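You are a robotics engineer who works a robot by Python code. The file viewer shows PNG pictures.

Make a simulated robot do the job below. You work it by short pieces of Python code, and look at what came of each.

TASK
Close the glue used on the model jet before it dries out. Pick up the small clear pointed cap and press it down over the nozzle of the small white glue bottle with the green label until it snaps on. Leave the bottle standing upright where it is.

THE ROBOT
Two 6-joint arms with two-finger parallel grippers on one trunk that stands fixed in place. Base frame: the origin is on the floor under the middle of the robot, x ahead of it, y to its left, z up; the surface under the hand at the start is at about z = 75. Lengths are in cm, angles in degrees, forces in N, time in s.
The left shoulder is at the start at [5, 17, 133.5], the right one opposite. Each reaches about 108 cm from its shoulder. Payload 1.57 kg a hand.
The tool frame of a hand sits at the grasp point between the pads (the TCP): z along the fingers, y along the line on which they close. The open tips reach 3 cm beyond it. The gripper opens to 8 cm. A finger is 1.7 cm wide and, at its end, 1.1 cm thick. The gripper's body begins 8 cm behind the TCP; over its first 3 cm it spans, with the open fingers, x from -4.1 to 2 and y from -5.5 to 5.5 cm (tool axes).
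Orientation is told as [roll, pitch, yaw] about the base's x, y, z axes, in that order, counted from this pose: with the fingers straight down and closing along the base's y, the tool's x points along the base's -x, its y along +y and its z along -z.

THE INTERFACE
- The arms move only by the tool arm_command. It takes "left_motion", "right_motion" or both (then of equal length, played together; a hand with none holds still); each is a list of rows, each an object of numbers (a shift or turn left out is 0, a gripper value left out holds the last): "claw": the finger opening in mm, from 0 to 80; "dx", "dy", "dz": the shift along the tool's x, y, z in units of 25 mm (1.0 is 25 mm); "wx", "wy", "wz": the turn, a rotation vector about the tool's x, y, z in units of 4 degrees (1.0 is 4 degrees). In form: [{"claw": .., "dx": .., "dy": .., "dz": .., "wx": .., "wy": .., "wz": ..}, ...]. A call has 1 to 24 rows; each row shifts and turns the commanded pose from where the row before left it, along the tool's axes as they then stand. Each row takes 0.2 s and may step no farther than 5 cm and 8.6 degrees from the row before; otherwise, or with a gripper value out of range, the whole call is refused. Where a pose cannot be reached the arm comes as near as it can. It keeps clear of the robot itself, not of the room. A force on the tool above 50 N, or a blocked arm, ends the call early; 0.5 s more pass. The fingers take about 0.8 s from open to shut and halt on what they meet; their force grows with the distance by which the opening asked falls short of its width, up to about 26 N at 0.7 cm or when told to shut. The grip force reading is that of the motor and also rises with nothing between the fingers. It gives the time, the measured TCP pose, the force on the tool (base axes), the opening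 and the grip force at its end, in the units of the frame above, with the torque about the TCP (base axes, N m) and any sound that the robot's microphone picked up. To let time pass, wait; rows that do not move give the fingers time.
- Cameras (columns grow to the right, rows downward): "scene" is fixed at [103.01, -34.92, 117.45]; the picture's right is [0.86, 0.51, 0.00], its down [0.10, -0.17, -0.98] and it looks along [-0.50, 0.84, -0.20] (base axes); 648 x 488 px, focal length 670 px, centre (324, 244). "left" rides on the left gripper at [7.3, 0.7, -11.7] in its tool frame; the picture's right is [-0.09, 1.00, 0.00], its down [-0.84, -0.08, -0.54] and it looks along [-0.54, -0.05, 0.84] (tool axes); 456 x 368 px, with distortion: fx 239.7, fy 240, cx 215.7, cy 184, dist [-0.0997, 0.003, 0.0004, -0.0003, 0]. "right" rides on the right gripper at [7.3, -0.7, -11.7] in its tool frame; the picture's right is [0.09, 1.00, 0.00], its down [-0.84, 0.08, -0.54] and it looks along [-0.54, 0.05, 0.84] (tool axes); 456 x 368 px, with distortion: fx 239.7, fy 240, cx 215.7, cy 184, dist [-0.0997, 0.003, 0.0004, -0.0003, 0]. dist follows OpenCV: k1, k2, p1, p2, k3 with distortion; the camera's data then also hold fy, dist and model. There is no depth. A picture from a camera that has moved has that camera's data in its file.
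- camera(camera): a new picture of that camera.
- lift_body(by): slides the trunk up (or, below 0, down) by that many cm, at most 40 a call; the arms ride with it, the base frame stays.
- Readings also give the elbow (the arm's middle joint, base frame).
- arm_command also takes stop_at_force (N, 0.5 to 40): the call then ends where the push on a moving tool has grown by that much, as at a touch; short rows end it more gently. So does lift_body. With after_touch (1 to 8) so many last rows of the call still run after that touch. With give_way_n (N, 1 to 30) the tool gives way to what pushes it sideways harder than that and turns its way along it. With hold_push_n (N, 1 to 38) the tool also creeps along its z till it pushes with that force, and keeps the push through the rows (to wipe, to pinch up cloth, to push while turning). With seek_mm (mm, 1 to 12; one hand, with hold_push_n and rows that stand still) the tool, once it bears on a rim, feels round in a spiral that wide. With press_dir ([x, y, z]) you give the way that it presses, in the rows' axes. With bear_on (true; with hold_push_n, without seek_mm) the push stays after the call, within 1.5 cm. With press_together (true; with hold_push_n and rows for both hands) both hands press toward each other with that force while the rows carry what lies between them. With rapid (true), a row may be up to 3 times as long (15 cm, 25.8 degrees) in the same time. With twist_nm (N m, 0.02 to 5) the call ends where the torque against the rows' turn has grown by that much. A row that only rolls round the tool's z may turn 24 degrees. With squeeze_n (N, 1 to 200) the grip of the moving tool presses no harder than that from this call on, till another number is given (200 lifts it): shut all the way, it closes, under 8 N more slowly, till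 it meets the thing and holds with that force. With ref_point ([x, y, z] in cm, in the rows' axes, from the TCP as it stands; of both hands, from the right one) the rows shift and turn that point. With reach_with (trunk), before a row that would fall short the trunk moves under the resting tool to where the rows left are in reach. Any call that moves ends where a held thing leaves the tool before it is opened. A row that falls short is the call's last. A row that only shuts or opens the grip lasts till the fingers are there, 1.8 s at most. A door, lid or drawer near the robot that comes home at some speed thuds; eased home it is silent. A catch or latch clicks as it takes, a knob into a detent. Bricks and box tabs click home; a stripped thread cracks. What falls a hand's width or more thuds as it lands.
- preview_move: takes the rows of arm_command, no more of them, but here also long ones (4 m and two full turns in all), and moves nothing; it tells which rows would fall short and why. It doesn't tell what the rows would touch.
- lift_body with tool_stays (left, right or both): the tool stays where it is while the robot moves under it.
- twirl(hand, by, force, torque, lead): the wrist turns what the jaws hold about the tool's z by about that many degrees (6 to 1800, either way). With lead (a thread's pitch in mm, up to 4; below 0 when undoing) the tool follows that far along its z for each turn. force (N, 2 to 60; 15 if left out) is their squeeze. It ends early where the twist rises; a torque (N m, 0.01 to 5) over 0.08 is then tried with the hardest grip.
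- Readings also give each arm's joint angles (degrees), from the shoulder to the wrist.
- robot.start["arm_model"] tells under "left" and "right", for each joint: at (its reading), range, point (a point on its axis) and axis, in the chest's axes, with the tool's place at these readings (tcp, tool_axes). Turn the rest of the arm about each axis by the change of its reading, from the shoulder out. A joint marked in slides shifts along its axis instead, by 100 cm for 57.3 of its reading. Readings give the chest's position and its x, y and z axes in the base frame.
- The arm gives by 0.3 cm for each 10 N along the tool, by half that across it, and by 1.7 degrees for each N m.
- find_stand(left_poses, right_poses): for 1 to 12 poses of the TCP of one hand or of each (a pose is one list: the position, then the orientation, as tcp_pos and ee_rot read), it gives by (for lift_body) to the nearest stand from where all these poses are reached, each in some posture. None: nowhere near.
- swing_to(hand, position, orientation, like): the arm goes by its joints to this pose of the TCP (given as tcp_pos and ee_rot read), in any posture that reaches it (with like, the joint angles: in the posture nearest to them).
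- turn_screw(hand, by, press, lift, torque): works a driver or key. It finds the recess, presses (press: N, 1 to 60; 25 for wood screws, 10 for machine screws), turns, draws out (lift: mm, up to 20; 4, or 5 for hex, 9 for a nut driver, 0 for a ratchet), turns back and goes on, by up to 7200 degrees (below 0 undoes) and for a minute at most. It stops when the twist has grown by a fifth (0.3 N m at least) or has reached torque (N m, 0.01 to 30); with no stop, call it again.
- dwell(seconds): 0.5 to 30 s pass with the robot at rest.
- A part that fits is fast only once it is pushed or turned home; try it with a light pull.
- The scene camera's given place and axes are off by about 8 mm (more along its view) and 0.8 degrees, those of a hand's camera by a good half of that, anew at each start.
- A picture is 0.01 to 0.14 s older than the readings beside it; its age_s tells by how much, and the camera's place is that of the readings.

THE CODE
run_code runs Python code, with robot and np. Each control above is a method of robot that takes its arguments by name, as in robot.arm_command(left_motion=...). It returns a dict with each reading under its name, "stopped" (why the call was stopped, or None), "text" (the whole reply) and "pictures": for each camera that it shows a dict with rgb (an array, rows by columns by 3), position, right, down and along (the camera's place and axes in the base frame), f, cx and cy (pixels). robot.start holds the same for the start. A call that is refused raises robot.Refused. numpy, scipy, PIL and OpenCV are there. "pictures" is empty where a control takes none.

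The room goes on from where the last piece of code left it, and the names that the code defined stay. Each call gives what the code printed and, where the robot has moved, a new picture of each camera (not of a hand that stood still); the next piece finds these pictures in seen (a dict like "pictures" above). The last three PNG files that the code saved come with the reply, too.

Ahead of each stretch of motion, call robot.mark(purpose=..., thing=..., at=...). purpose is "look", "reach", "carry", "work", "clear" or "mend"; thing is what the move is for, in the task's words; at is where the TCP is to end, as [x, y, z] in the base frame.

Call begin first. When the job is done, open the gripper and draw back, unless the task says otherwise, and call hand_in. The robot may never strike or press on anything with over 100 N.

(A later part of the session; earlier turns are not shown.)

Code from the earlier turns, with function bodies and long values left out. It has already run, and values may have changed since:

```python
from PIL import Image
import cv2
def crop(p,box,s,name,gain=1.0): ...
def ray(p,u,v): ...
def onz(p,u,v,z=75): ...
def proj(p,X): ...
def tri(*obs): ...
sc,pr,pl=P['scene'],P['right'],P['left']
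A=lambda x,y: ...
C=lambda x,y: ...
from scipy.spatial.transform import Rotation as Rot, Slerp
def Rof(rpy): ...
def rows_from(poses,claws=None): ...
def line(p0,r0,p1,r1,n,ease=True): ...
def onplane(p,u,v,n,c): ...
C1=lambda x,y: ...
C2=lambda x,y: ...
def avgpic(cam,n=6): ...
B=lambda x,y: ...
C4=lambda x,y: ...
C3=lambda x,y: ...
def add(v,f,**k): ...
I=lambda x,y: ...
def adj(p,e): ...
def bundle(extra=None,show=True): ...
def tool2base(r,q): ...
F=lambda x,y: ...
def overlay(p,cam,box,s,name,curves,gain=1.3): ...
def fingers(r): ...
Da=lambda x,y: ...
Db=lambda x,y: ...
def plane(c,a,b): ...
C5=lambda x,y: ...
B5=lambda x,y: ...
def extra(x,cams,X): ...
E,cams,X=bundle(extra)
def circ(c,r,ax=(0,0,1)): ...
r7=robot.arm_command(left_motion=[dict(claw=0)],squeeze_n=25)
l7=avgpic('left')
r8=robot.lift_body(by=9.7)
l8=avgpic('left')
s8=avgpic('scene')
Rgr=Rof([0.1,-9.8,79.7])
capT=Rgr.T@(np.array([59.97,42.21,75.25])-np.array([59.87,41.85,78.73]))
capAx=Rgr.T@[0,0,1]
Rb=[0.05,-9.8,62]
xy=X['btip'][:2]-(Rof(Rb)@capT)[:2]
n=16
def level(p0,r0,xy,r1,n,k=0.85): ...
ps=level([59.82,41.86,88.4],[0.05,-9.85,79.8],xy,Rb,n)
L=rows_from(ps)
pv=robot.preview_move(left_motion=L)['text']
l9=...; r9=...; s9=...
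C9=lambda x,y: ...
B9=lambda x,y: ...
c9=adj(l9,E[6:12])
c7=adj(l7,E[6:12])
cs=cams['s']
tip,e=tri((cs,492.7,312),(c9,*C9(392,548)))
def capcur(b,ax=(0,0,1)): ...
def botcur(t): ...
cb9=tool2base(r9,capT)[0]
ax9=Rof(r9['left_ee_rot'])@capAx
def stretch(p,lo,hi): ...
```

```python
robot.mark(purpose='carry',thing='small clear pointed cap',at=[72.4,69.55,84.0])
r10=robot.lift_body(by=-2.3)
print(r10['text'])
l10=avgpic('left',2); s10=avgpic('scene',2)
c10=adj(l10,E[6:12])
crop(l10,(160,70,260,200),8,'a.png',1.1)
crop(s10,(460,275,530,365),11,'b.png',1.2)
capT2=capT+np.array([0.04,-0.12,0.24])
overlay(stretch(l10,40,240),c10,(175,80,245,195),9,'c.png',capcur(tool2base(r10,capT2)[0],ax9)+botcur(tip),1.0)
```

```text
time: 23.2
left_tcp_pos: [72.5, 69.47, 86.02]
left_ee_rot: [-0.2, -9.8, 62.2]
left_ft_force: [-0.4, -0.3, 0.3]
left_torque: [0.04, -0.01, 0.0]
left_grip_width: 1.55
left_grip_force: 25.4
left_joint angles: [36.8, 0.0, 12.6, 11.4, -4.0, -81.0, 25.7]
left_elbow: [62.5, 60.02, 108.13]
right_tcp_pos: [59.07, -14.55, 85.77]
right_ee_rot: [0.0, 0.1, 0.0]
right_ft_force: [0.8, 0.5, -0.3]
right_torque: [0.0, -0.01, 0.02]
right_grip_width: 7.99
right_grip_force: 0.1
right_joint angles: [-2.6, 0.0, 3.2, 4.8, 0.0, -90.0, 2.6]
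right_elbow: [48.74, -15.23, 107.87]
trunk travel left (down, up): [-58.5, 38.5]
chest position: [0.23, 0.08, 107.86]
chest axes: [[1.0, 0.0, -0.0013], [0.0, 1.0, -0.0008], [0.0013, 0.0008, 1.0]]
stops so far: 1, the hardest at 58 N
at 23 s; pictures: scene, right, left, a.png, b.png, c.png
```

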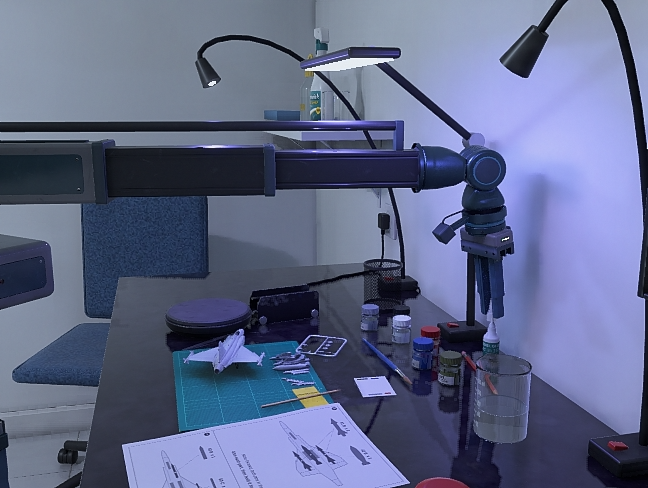

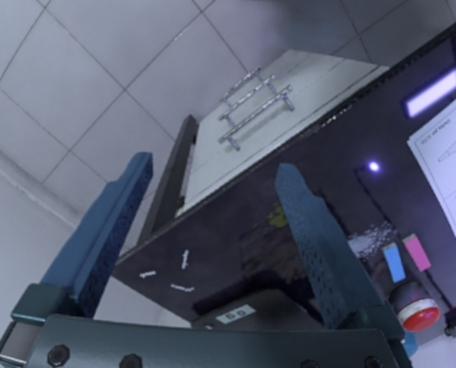

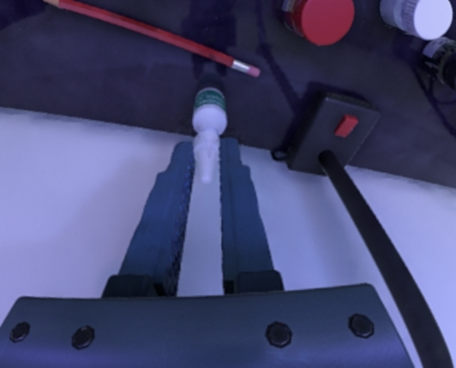

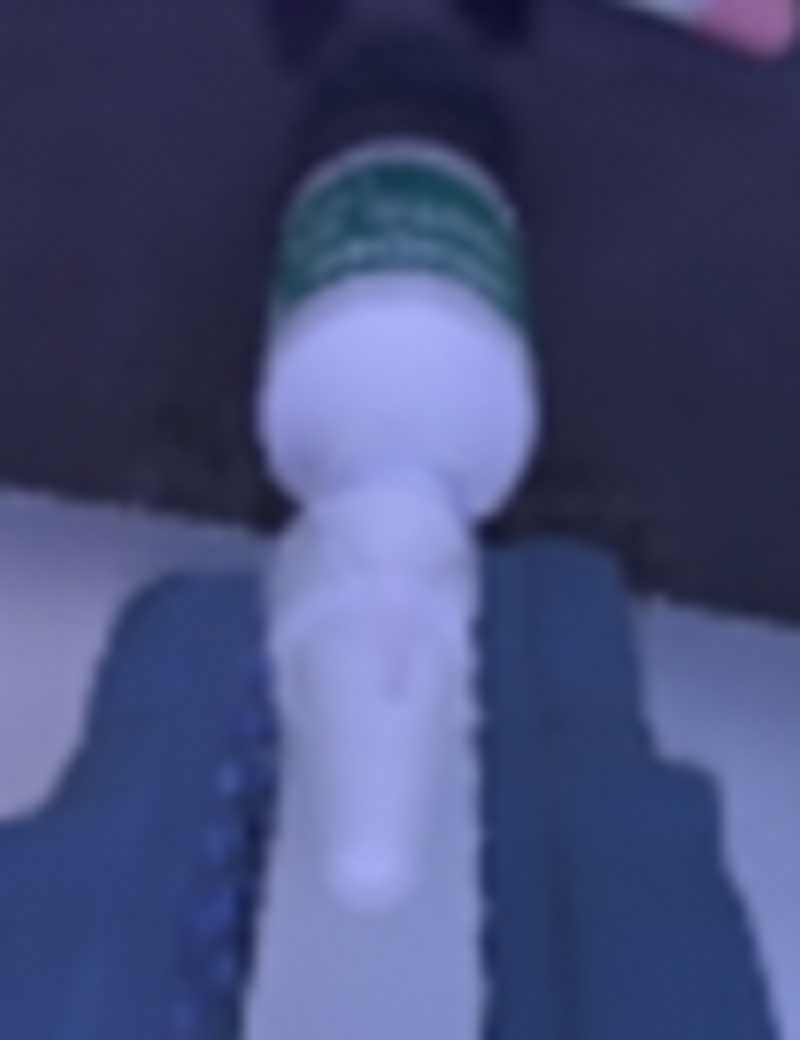

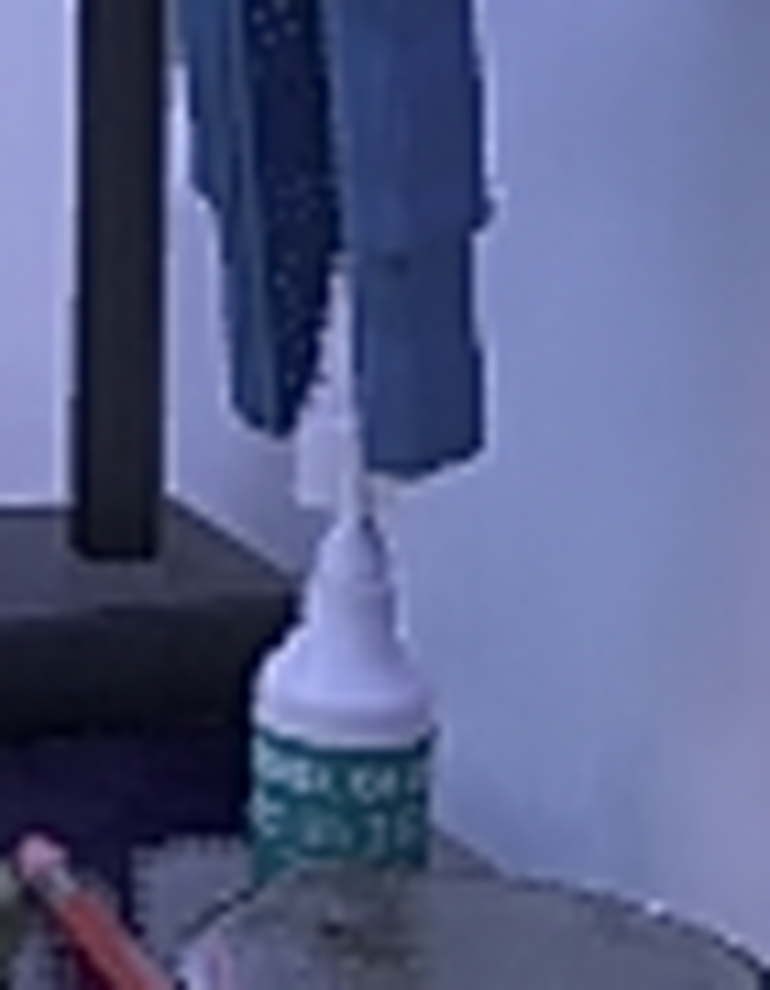

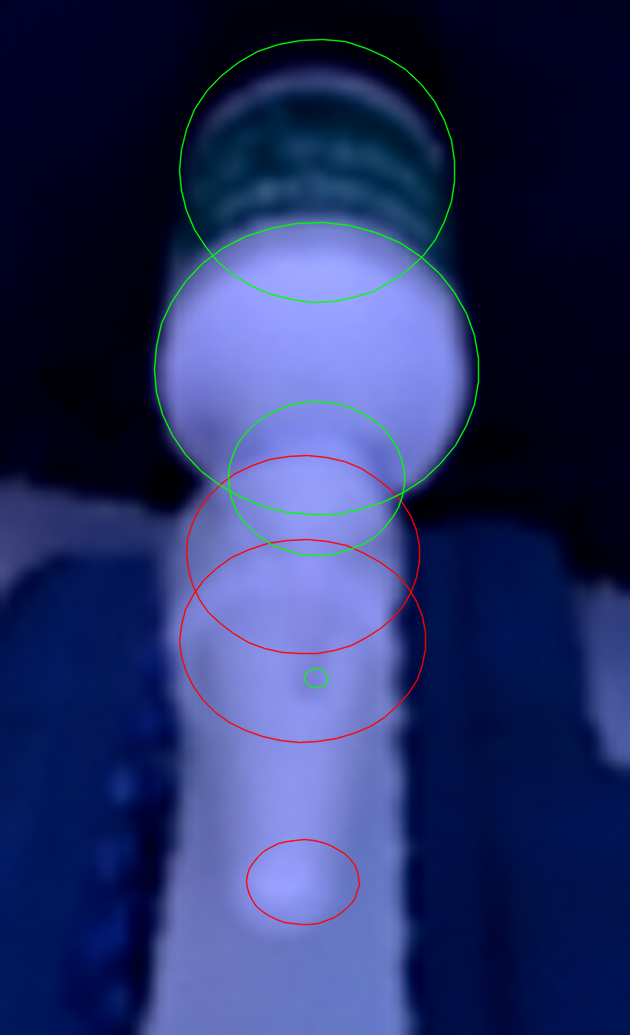

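```python
d=Rof(r10['left_ee_rot']).T@np.array([-0.10,0.16,0])/2.5
robot.mark(purpose='work',thing='cap onto the nozzle of the glue bottle',at=[72.4,69.6,83.7])
r11=robot.arm_command(left_motion=[dict(dx=float(d[0]),dy=float(d[1]),dz=float(d[2]))])
print(r11['left_tcp_pos'],r11['left_ft_force'],r11['stopped'])
crop(r11['pictures']['left'] if 'left' in r11['pictures'] else avgpic('left',1),(160,70,260,200),8,'c.png',1.1)
r12=robot.lift_body(by=-2.6,stop_at_force=18)
print(r12['text'])
l12=avgpic('left',3); s12=avgpic('scene',3)
crop(l12,(160,70,260,200),8,'a.png',1.1)
crop(s12,(460,275,530,365),11,'b.png',1.2)
```

```text
[72.39, 69.56, 85.99] [-0.6, -0.5, 0.1] None
time: 25.9
left_tcp_pos: [72.55, 69.53, 84.39]
left_ee_rot: [-0.2, -10.1, 62.3]
left_ft_force: [-0.7, -0.4, -1.5]
left_torque: [0.02, -0.01, -0.01]
left_grip_width: 1.56
left_grip_force: 26.2
left_joint angles: [36.9, 0.0, 12.6, 11.4, -4.1, -80.7, 25.6]
left_elbow: [62.21, 59.89, 105.82]
right_tcp_pos: [59.06, -14.46, 84.18]
right_ee_rot: [0.0, 0.1, 0.0]
right_ft_force: [0.8, 0.3, 0.6]
right_torque: [0.01, -0.06, 0.01]
right_grip_width: 7.99
right_grip_force: 0.0
right_joint angles: [-2.6, 0.0, 3.2, 4.8, 0.0, -90.1, 2.6]
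right_elbow: [48.83, -14.82, 106.11]
trunk travel left (down, up): [-56.8, 40.2]
chest position: [0.21, 0.06, 106.31]
chest axes: [[1.0, 0.0, -0.0013], [0.0, 1.0, -0.0008], [0.0013, 0.0008, 1.0]]
stops so far: 1, the hardest at 58 N
stopped: the force on the tool changed by as much as was asked; the commanded pose is now the measured one
at 26 s; pictures: scene, right, left, c.png, a.png, b.png
```

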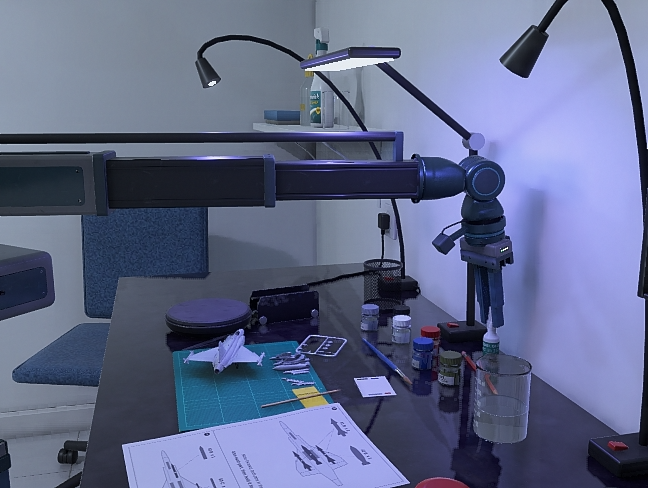

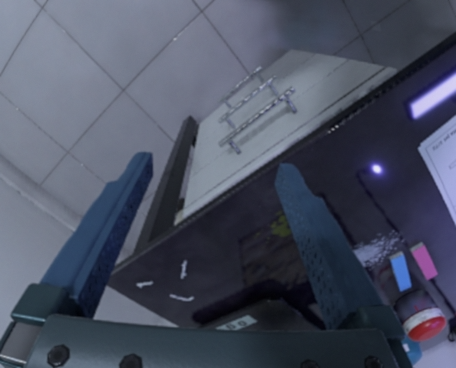

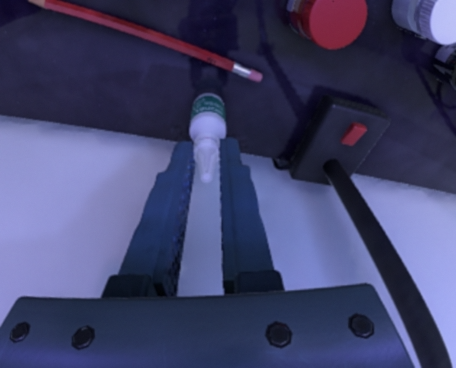

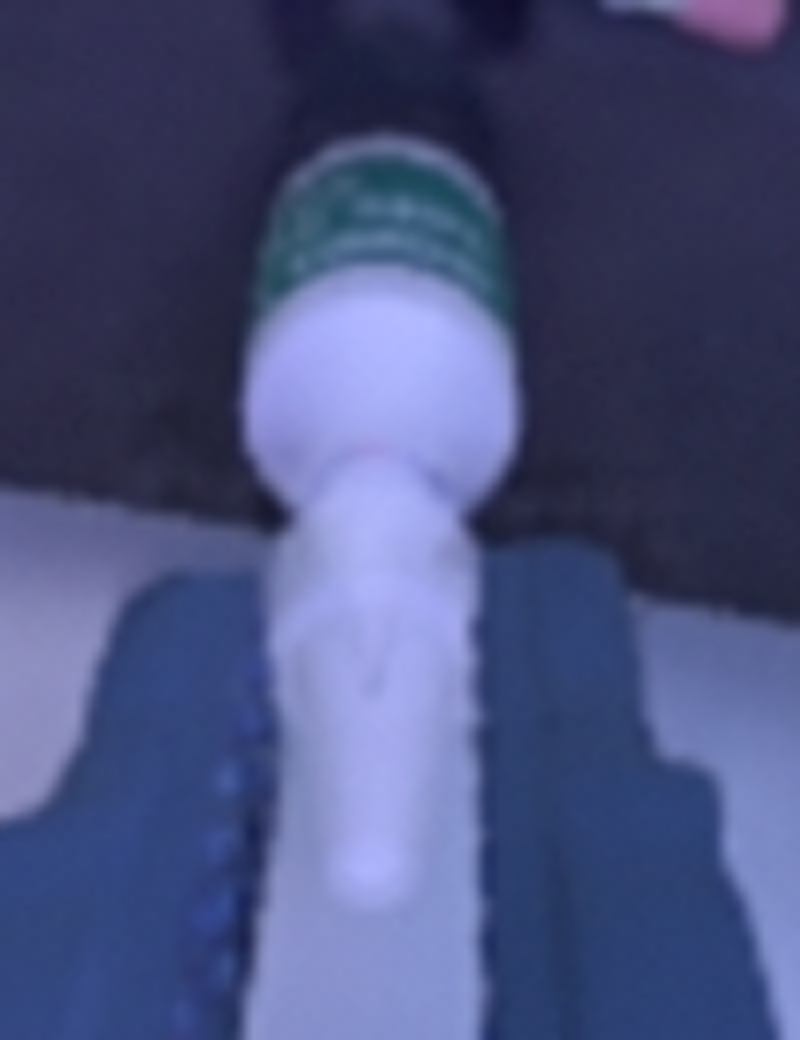

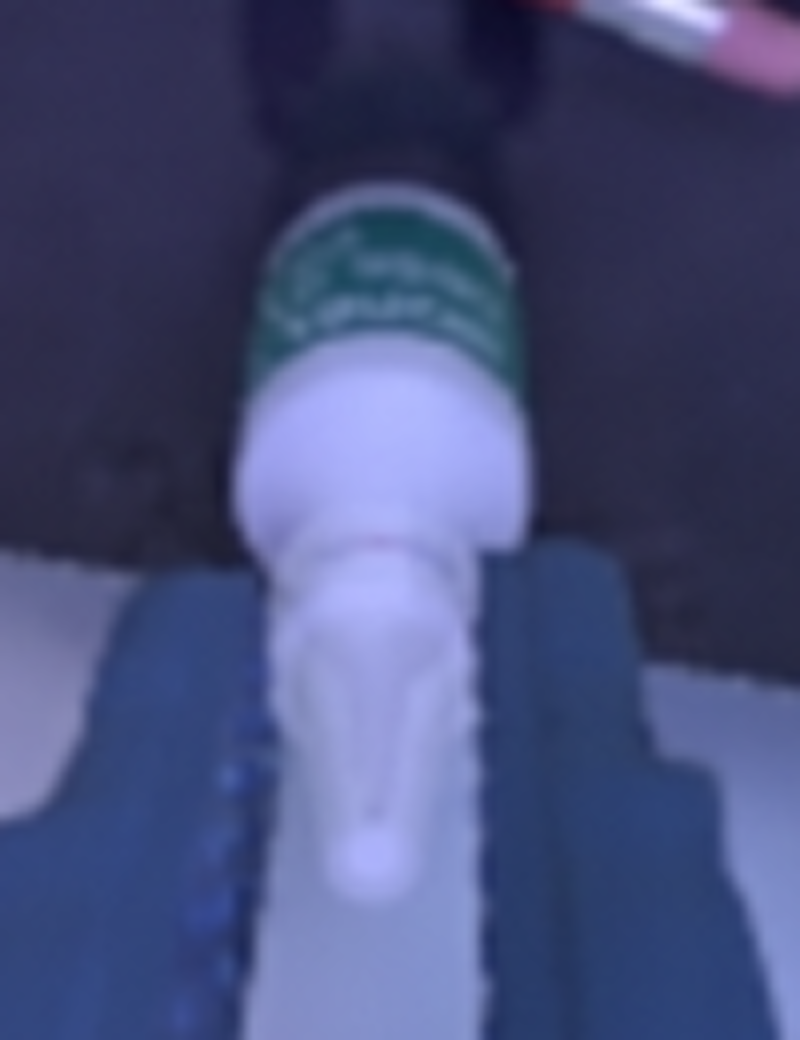

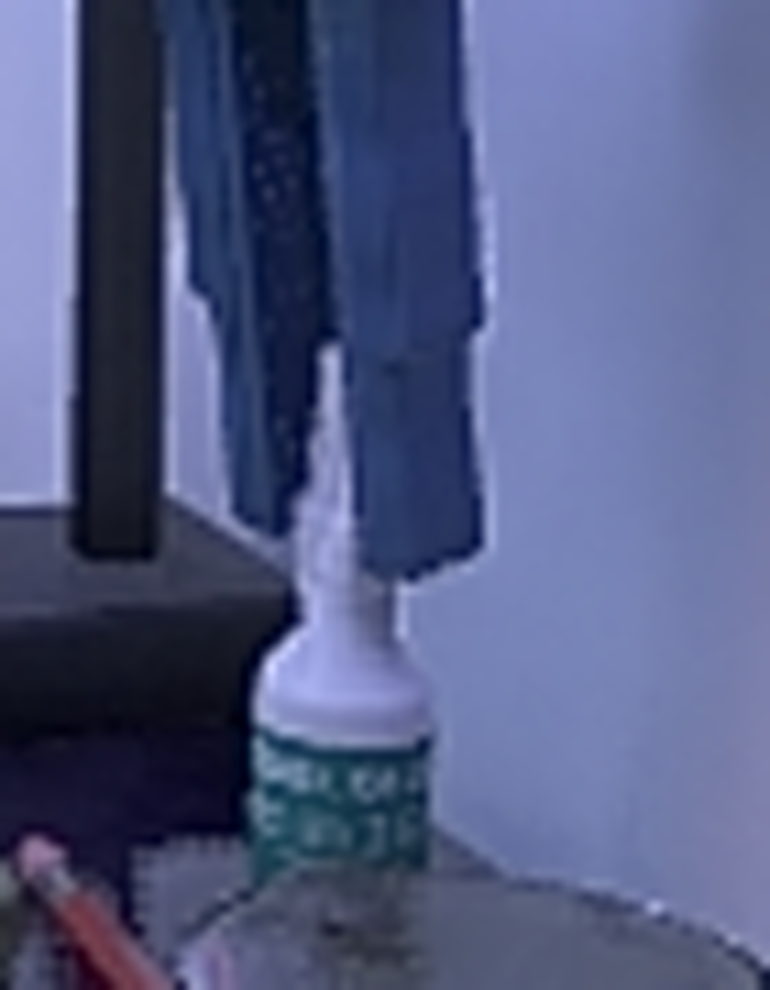

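```python
r13=robot.lift_body(by=-0.6,stop_at_force=32)
print(r13['text'])
l13=avgpic('left',3); s13=avgpic('scene',3)
crop(l13,(160,70,260,200),8,'a.png',1.1)
crop(s13,(460,275,530,365),11,'b.png',1.2)
```

```text
time: 26.9
left_tcp_pos: [72.41, 69.61, 83.81]
left_ee_rot: [-0.2, -10.1, 62.3]
left_ft_force: [0.1, 0.7, 1.4]
left_torque: [0.0, 0.0, -0.02]
left_grip_width: 1.56
left_grip_force: 26.3
left_joint angles: [36.9, 0.0, 12.6, 11.4, -4.1, -80.7, 25.6]
left_elbow: [62.63, 59.97, 105.67]
right_tcp_pos: [59.03, -14.47, 83.55]
right_ee_rot: [0.0, 0.1, 0.0]
right_ft_force: [-0.1, 0.5, 1.1]
right_torque: [0.02, 0.0, 0.01]
right_grip_width: 7.99
right_grip_force: 0.0
right_joint angles: [-2.6, 0.0, 3.2, 4.8, 0.0, -90.0, 2.6]
right_elbow: [48.84, -15.2, 105.64]
trunk travel left (down, up): [-56.2, 40.8]
chest position: [0.18, 0.18, 105.58]
chest axes: [[1.0, 0.0, -0.0012], [0.0, 1.0, -0.0006], [0.0012, 0.0006, 1.0]]
stops so far: 1, the hardest at 58 N
at 27 s; pictures: scene, right, left, a.png, b.png
```

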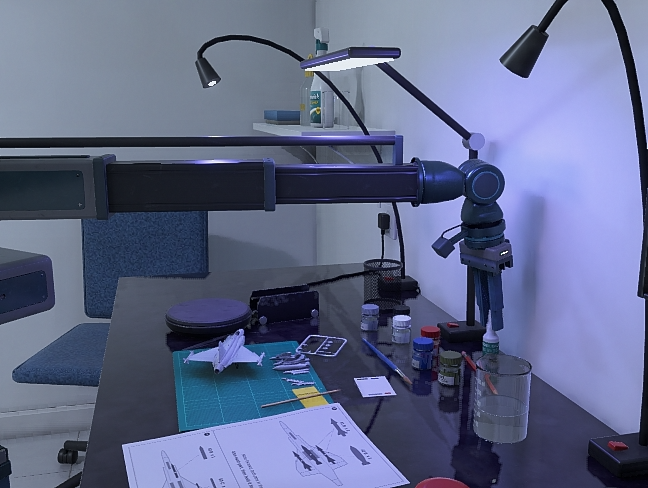

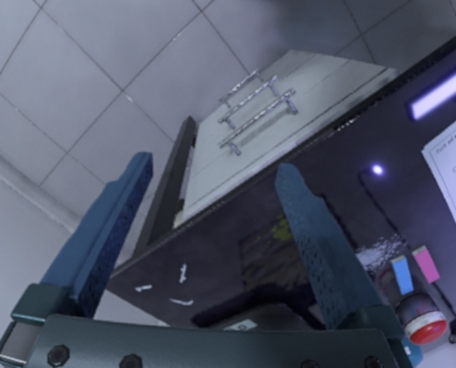

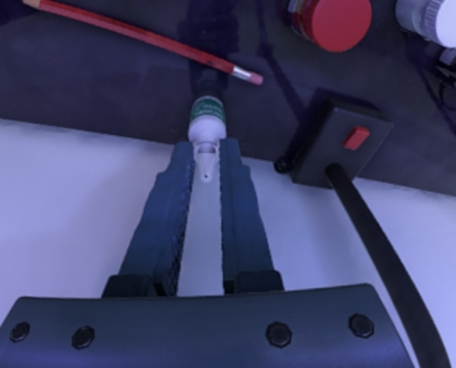

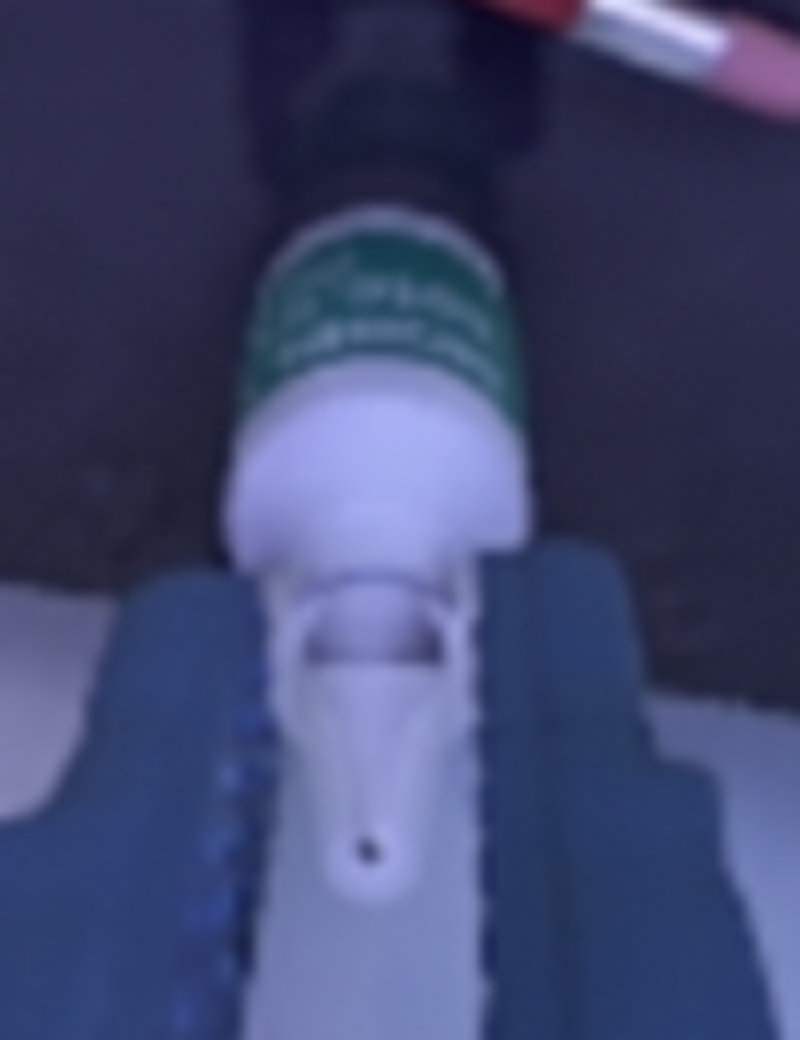

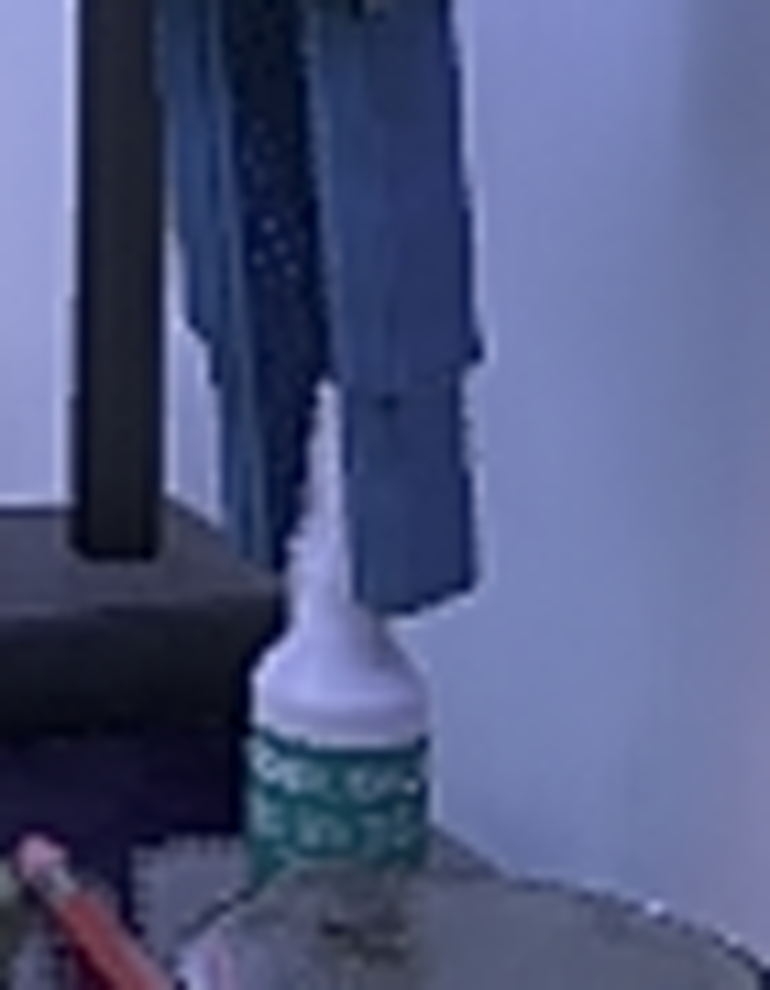

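```python
r14=robot.lift_body(by=-0.6,stop_at_force=25)
print(r14['text'])
l14=avgpic('left',3); s14=avgpic('scene',3)
crop(l14,(160,70,260,200),8,'a.png',1.1)
crop(s14,(460,275,530,365),11,'b.png',1.2)
```

```text
time: 27.9
left_tcp_pos: [72.43, 69.51, 83.42]
left_ee_rot: [-0.4, -10.6, 62.2]
left_ft_force: [2.2, 0.8, 19.6]
left_torque: [0.11, -0.1, -0.01]
left_grip_width: 1.55
left_grip_force: 25.6
left_joint angles: [36.9, 0.0, 12.5, 11.4, -4.2, -80.3, 25.6]
left_elbow: [62.09, 59.89, 104.98]
right_tcp_pos: [58.91, -14.65, 83.02]
right_ee_rot: [0.1, 0.1, 0.0]
right_ft_force: [-0.8, 0.5, 0.4]
right_torque: [0.01, 0.0, 0.0]
right_grip_width: 7.99
right_grip_force: 0.0
right_joint angles: [-2.6, 0.0, 3.2, 4.8, 0.0, -90.1, 2.6]
right_elbow: [49.09, -15.11, 105.23]
trunk travel left (down, up): [-55.6, 41.4]
chest position: [-0.04, 0.05, 105.08]
chest axes: [[1.0, 0.0, 0.0], [0.0, 1.0, 0.0006], [0.0, -0.0006, 1.0]]
heard: snap
stops so far: 1, the hardest at 58 N
at 28 s; pictures: scene, right, left, a.png, b.png
```

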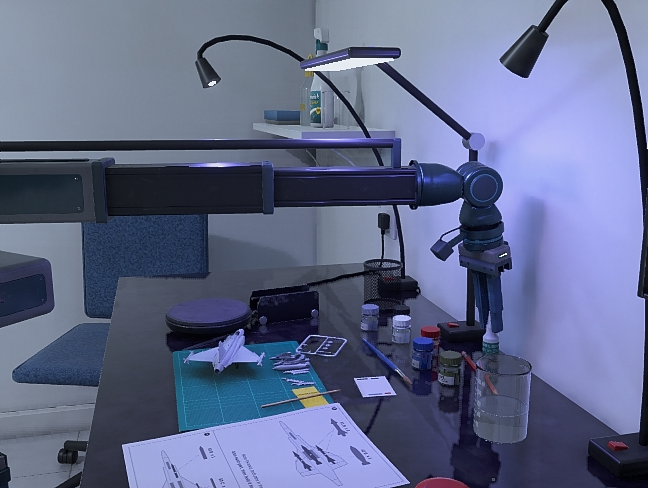

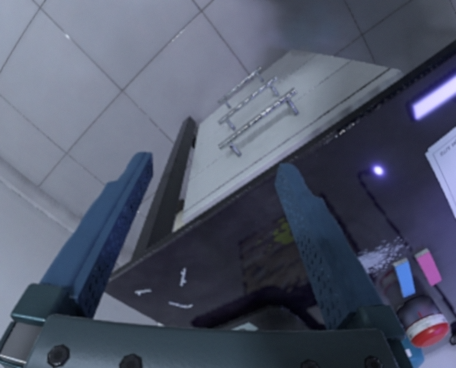

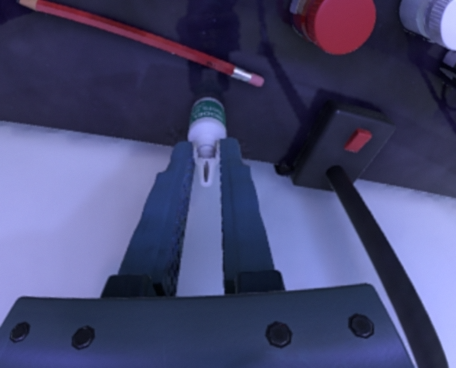

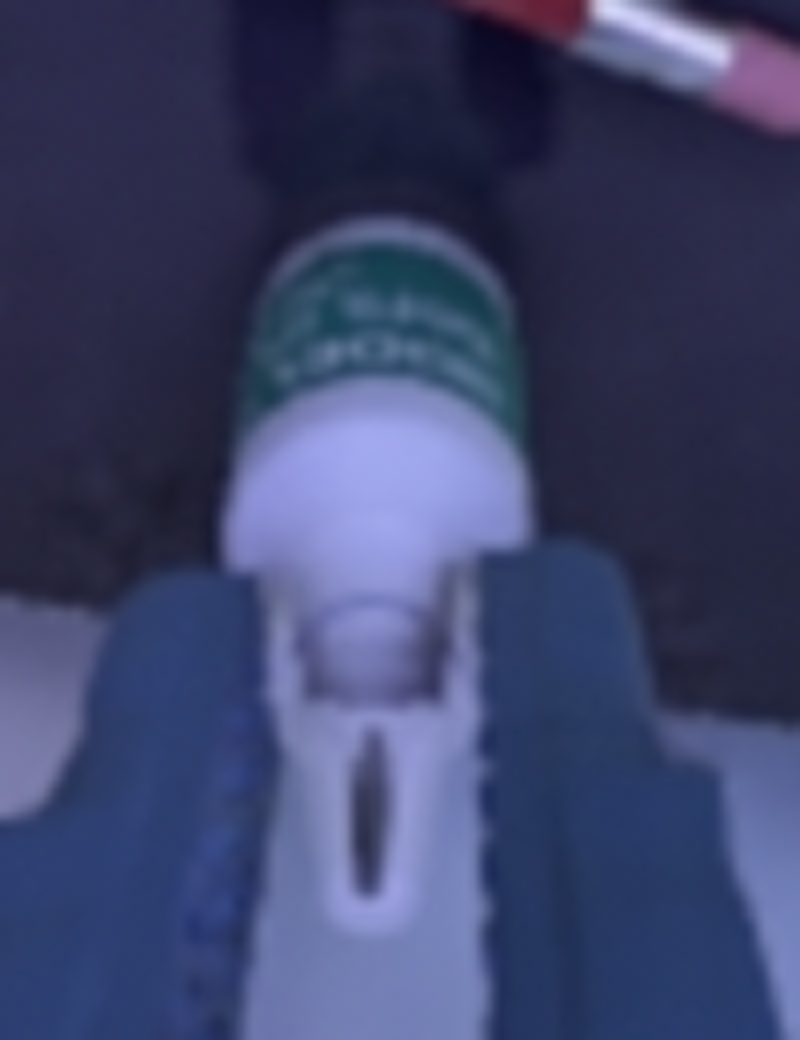

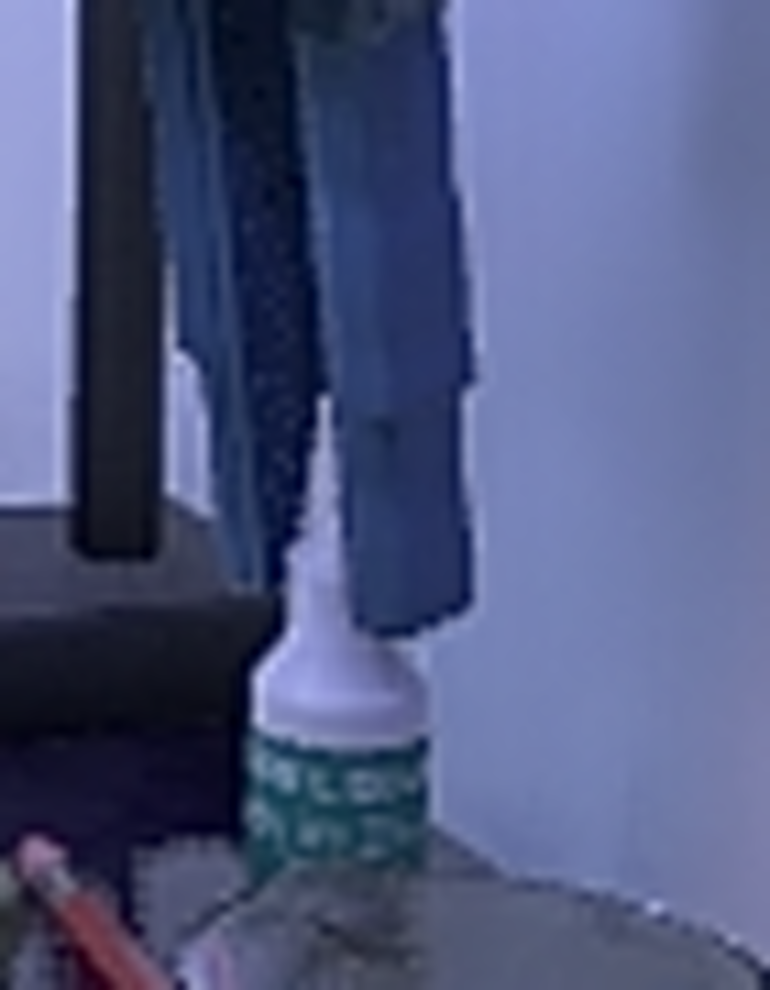

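```python
robot.mark(purpose='work',thing='light pull on the cap',at=[72.4,69.55,84.1])
r15=robot.lift_body(by=0.75,stop_at_force=30)
print(r15['text'])
l15=avgpic('left',3); s15=avgpic('scene',3)
def side(ps,box,s,name,g=1.15):
    ims=[cv2.resize(np.clip(255*(p['rgb'][box[1]:box[3],box[0]:box[2]]/255.)**(1/g),0,255).astype(np.uint8),None,fx=s,fy=s,interpolation=cv2.INTER_CUBIC) for p in ps]
    Image.fromarray(np.hstack(ims)).save(name)
side([l14,l15],(175,80,245,195),8,'a.png')
side([s10,s14,s15],(475,295,510,365),12,'b.png')
```

```text
time: 28.8
left_tcp_pos: [72.38, 69.61, 84.05]
left_ee_rot: [-0.3, -10.1, 62.2]
left_ft_force: [-1.0, -0.5, -0.4]
left_torque: [0.03, -0.01, 0.0]
left_grip_width: 1.54
left_grip_force: 25.7
left_joint angles: [36.9, 0.0, 12.6, 11.4, -4.1, -80.7, 25.6]
left_elbow: [62.59, 60.01, 105.91]
right_tcp_pos: [58.89, -14.51, 83.72]
right_ee_rot: [0.0, 0.1, 0.0]
right_ft_force: [0.1, 0.0, 1.1]
right_torque: [-0.02, 0.01, 0.0]
right_grip_width: 7.99
right_grip_force: 0.0
right_joint angles: [-2.5, 0.0, 3.2, 4.8, 0.0, -90.0, 2.5]
right_elbow: [49.05, -15.06, 105.67]
trunk travel left (down, up): [-56.3, 40.7]
chest position: [0.03, 0.14, 105.81]
chest axes: [[1.0, 0.0, -0.0013], [0.0, 1.0, -0.0008], [0.0013, 0.0008, 1.0]]
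stops so far: 1, the hardest at 58 N
at 29 s; pictures: scene, right, left, a.png, b.png
```

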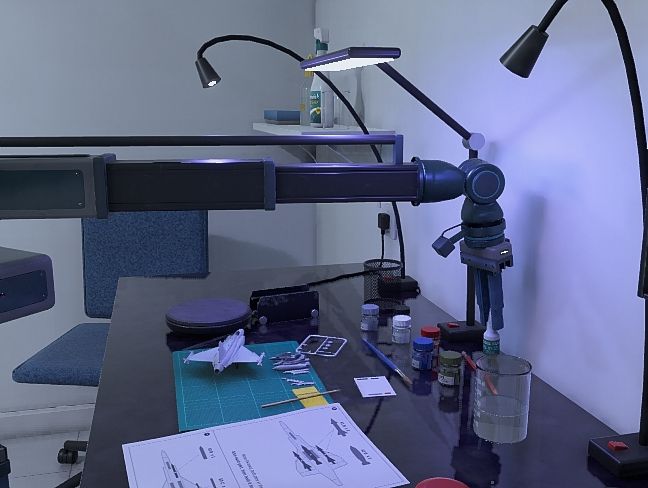

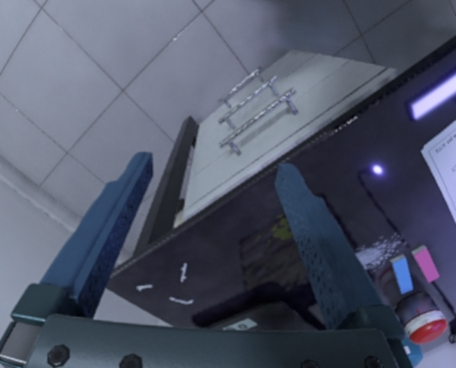

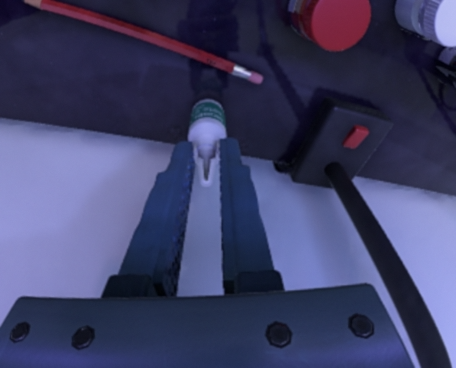

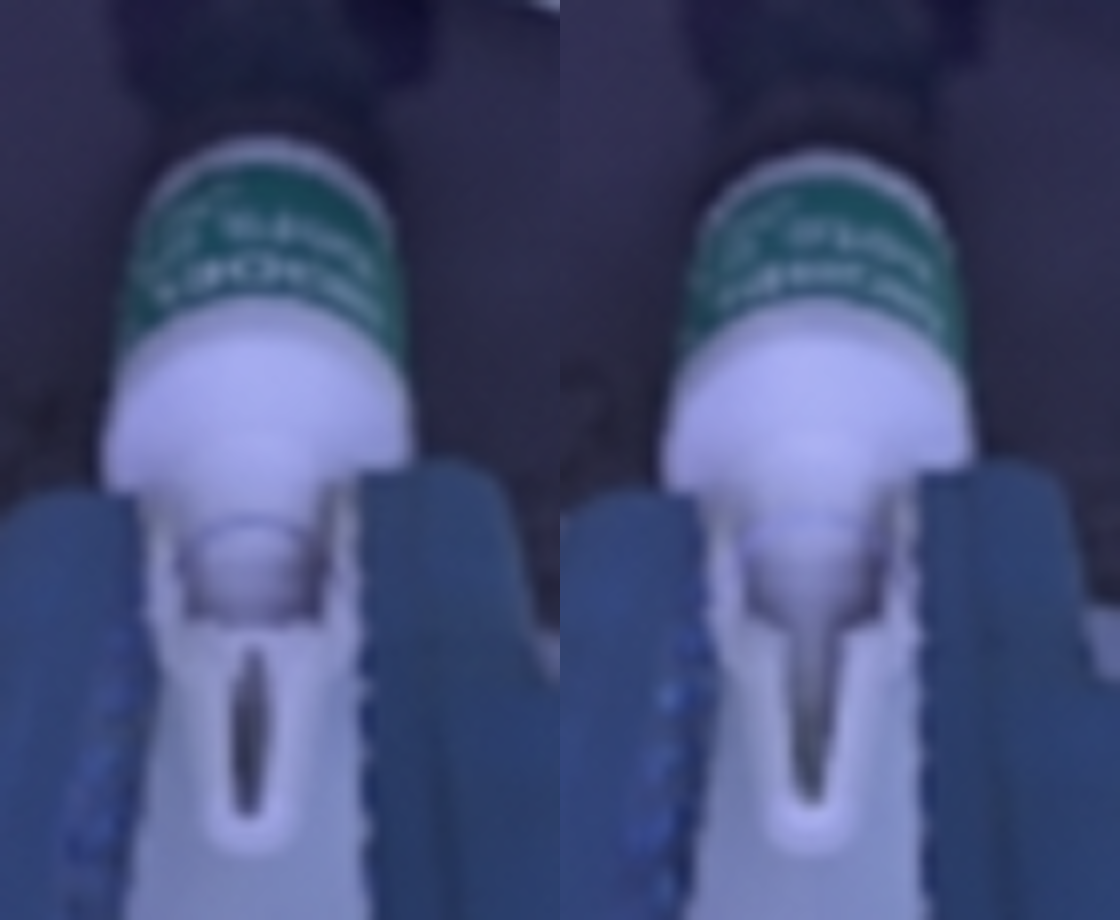

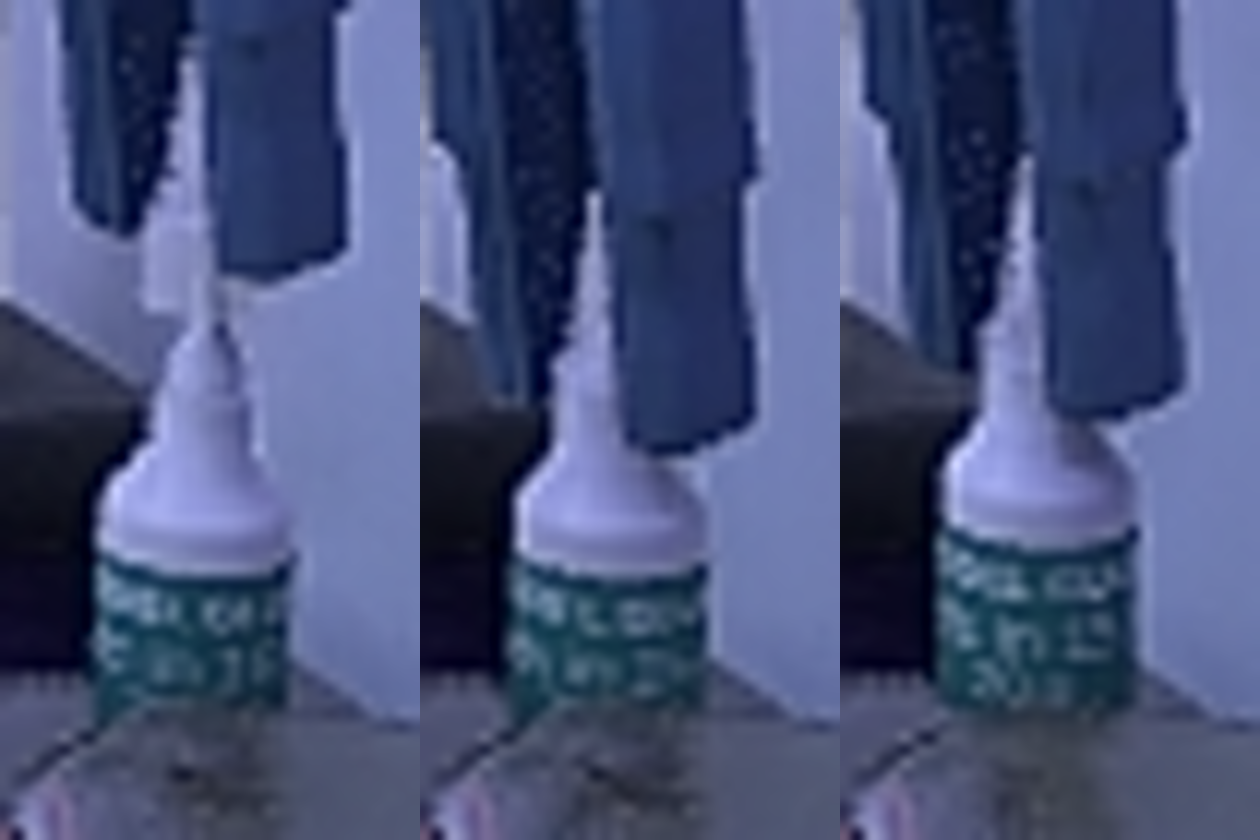

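```python
robot.mark(purpose='work',thing='glue bottle back on its spot after the pull',at=[72.4,69.55,83.6])
r16=robot.lift_body(by=-0.46,stop_at_force=12)
print(r16['left_tcp_pos'],r16['left_ft_force'],r16['stopped'])
s16=avgpic('scene',2)
if r16['left_tcp_pos'][2]<83.8:
    robot.mark(purpose='clear',thing='cap on the glue bottle',at=[72.4,69.55,88.2])
    r17=robot.arm_command(left_motion=[dict(claw=21),dict(claw=30),dict(claw=42)])
    print(r17['text'])
    l17=avgpic('left',3); s17=avgpic('scene',3)
    crop(l17,(160,70,260,200),8,'a.png',1.1)
    side([s10,s16,s17],(475,295,510,365),12,'b.png')
```

```text
[72.46, 69.71, 83.51] [0.2, 0.3, 2.7] None
time: 31.2
left_tcp_pos: [72.5, 69.66, 83.47]
left_ee_rot: [-0.2, -9.8, 62.3]
left_ft_force: [0.3, -0.1, 0.4]
left_mean force: [-0.02, 0.03, 0.78]
left_torque: [-0.01, 0.01, 0.02]
left_grip_width: 4.22
left_grip_force: 0.1
left_joint angles: [36.9, 0.0, 12.6, 11.4, -4.1, -80.8, 25.6]
left_elbow: [62.73, 60.03, 105.13]
right_tcp_pos: [58.97, -14.54, 83.23]
right_ee_rot: [0.0, 0.1, 0.0]
right_ft_force: [-0.1, -0.1, -0.2]
right_mean force: [0.05, 0.03, 0.13]
right_torque: [0.02, -0.02, -0.02]
right_grip_width: 7.99
right_grip_force: 0.0
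right_joint angles: [-2.6, 0.0, 3.2, 4.8, 0.0, -90.0, 2.6]
right_elbow: [49.08, -15.06, 105.26]
left joints allow a turn about the tool's z of: [190.0, -140.0]
trunk travel left (down, up): [-55.9, 41.1]
chest position: [0.13, 0.14, 105.29]
chest axes: [[1.0, 0.0, -0.0014], [0.0, 1.0, -0.0008], [0.0014, 0.0008, 1.0]]
stops so far: 1, the hardest at 58 N
at 31 s; pictures: scene, right, left, a.png, b.png
```

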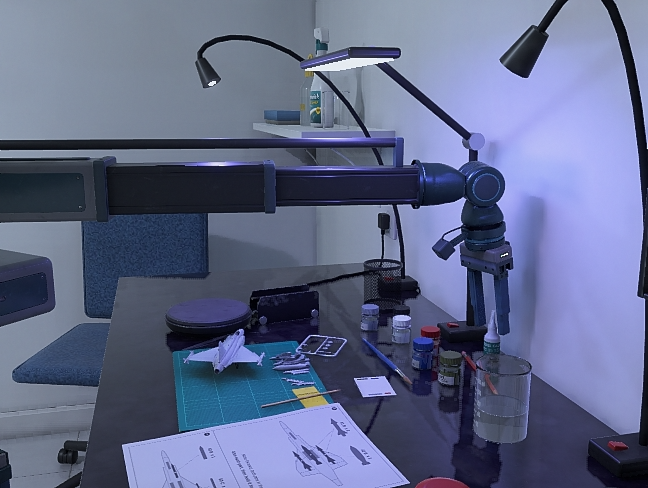

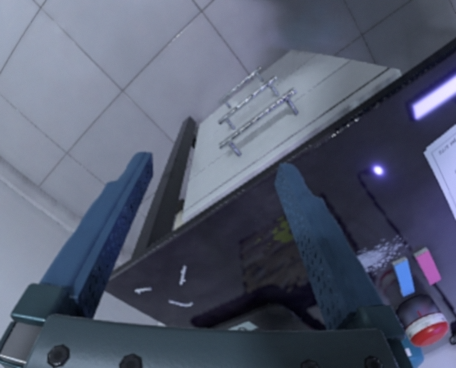

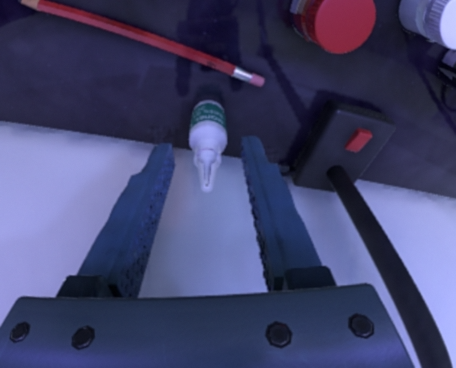

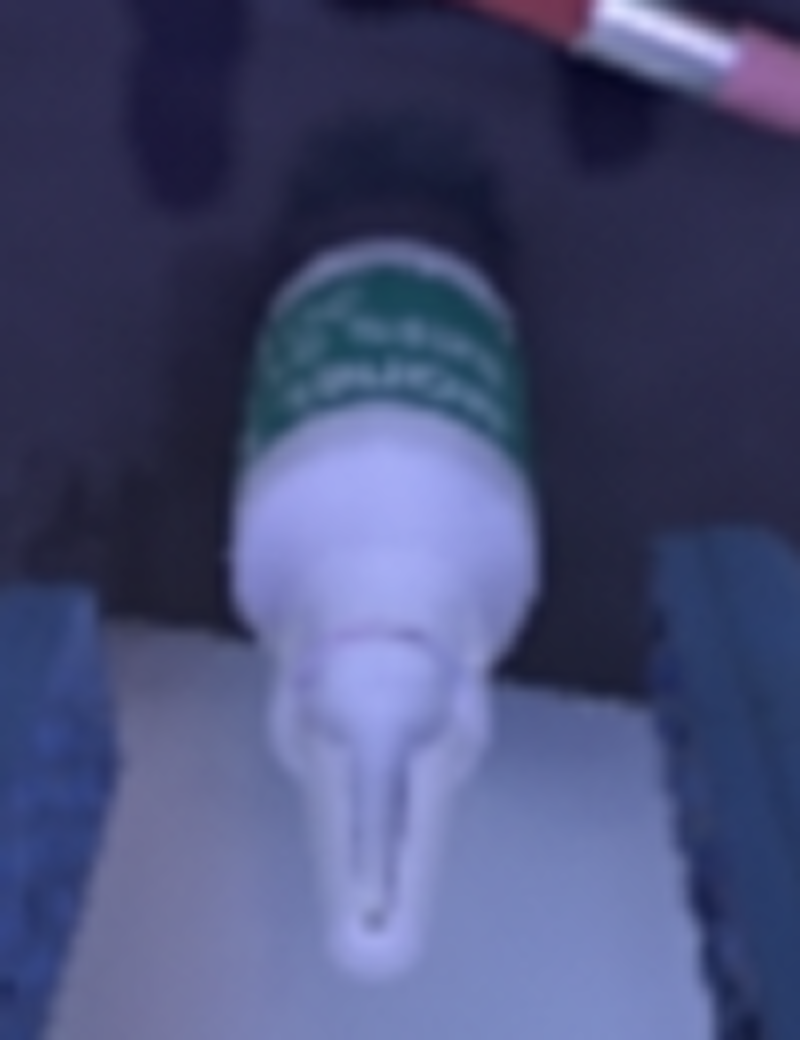

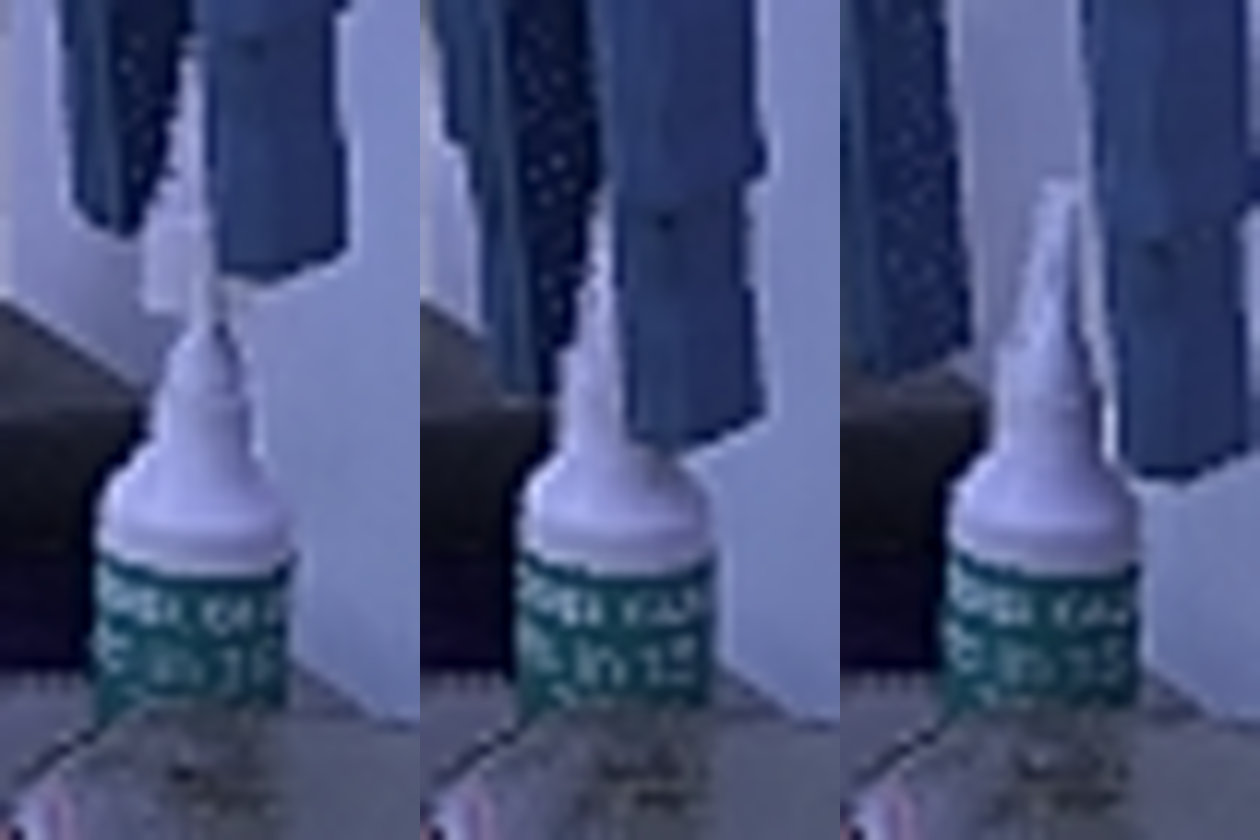

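```python
robot.mark(purpose='clear',thing='cap on the glue bottle',at=[65.5,54.5,88.3])
r18=robot.lift_body(by=4.8)
print(r18['left_tcp_pos'],r18['stopped'])
if r18['stopped'] is None:
    n=8
    L=rows_from(level(r18['left_tcp_pos'],r18['left_ee_rot'],[65.5,54.5],r18['left_ee_rot'],n),[42,44,50,58,66,74,80,80])
    pv=robot.preview_move(left_motion=L)['text'];print(pv)
    if pv.startswith('every'):
        r19=robot.arm_command(left_motion=L); print(r19['text'])
s19=avgpic('scene',4)
side([sc,s19],(475,295,510,365),12,'a.png')
side([sc,s19],(150,260,560,460),2,'b.png')
```

```text
[72.51, 69.48, 88.16] None
every row is in reach
time: 34.3
left_tcp_pos: [65.44, 54.63, 88.37]
left_ee_rot: [-0.1, -9.9, 62.3]
left_ft_force: [0.6, -0.4, -0.6]
left_torque: [0.02, 0.04, 0.06]
left_grip_width: 7.95
left_grip_force: 0.1
left_joint angles: [30.3, 0.0, 8.5, 7.4, -5.3, -81.4, 32.3]
left_elbow: [54.98, 45.96, 110.13]
right_tcp_pos: [58.95, -14.4, 87.98]
right_ee_rot: [0.0, 0.1, 0.0]
right_ft_force: [1.0, 0.3, -0.2]
right_torque: [-0.02, 0.02, 0.0]
right_grip_width: 7.99
right_grip_force: 0.0
right_joint angles: [-2.6, 0.0, 3.2, 4.8, 0.0, -90.0, 2.6]
right_elbow: [48.92, -15.16, 110.19]
left joints allow a turn about the tool's z of: [200.0, -140.0]
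trunk travel left (down, up): [-60.7, 36.3]
chest position: [0.15, -0.0, 109.99]
chest axes: [[1.0, 0.0, -0.0012], [0.0, 1.0, -0.0005], [0.0012, 0.0005, 1.0]]
stops so far: 1, the hardest at 58 N
at 34 s; pictures: scene, right, left, a.png, b.png
```

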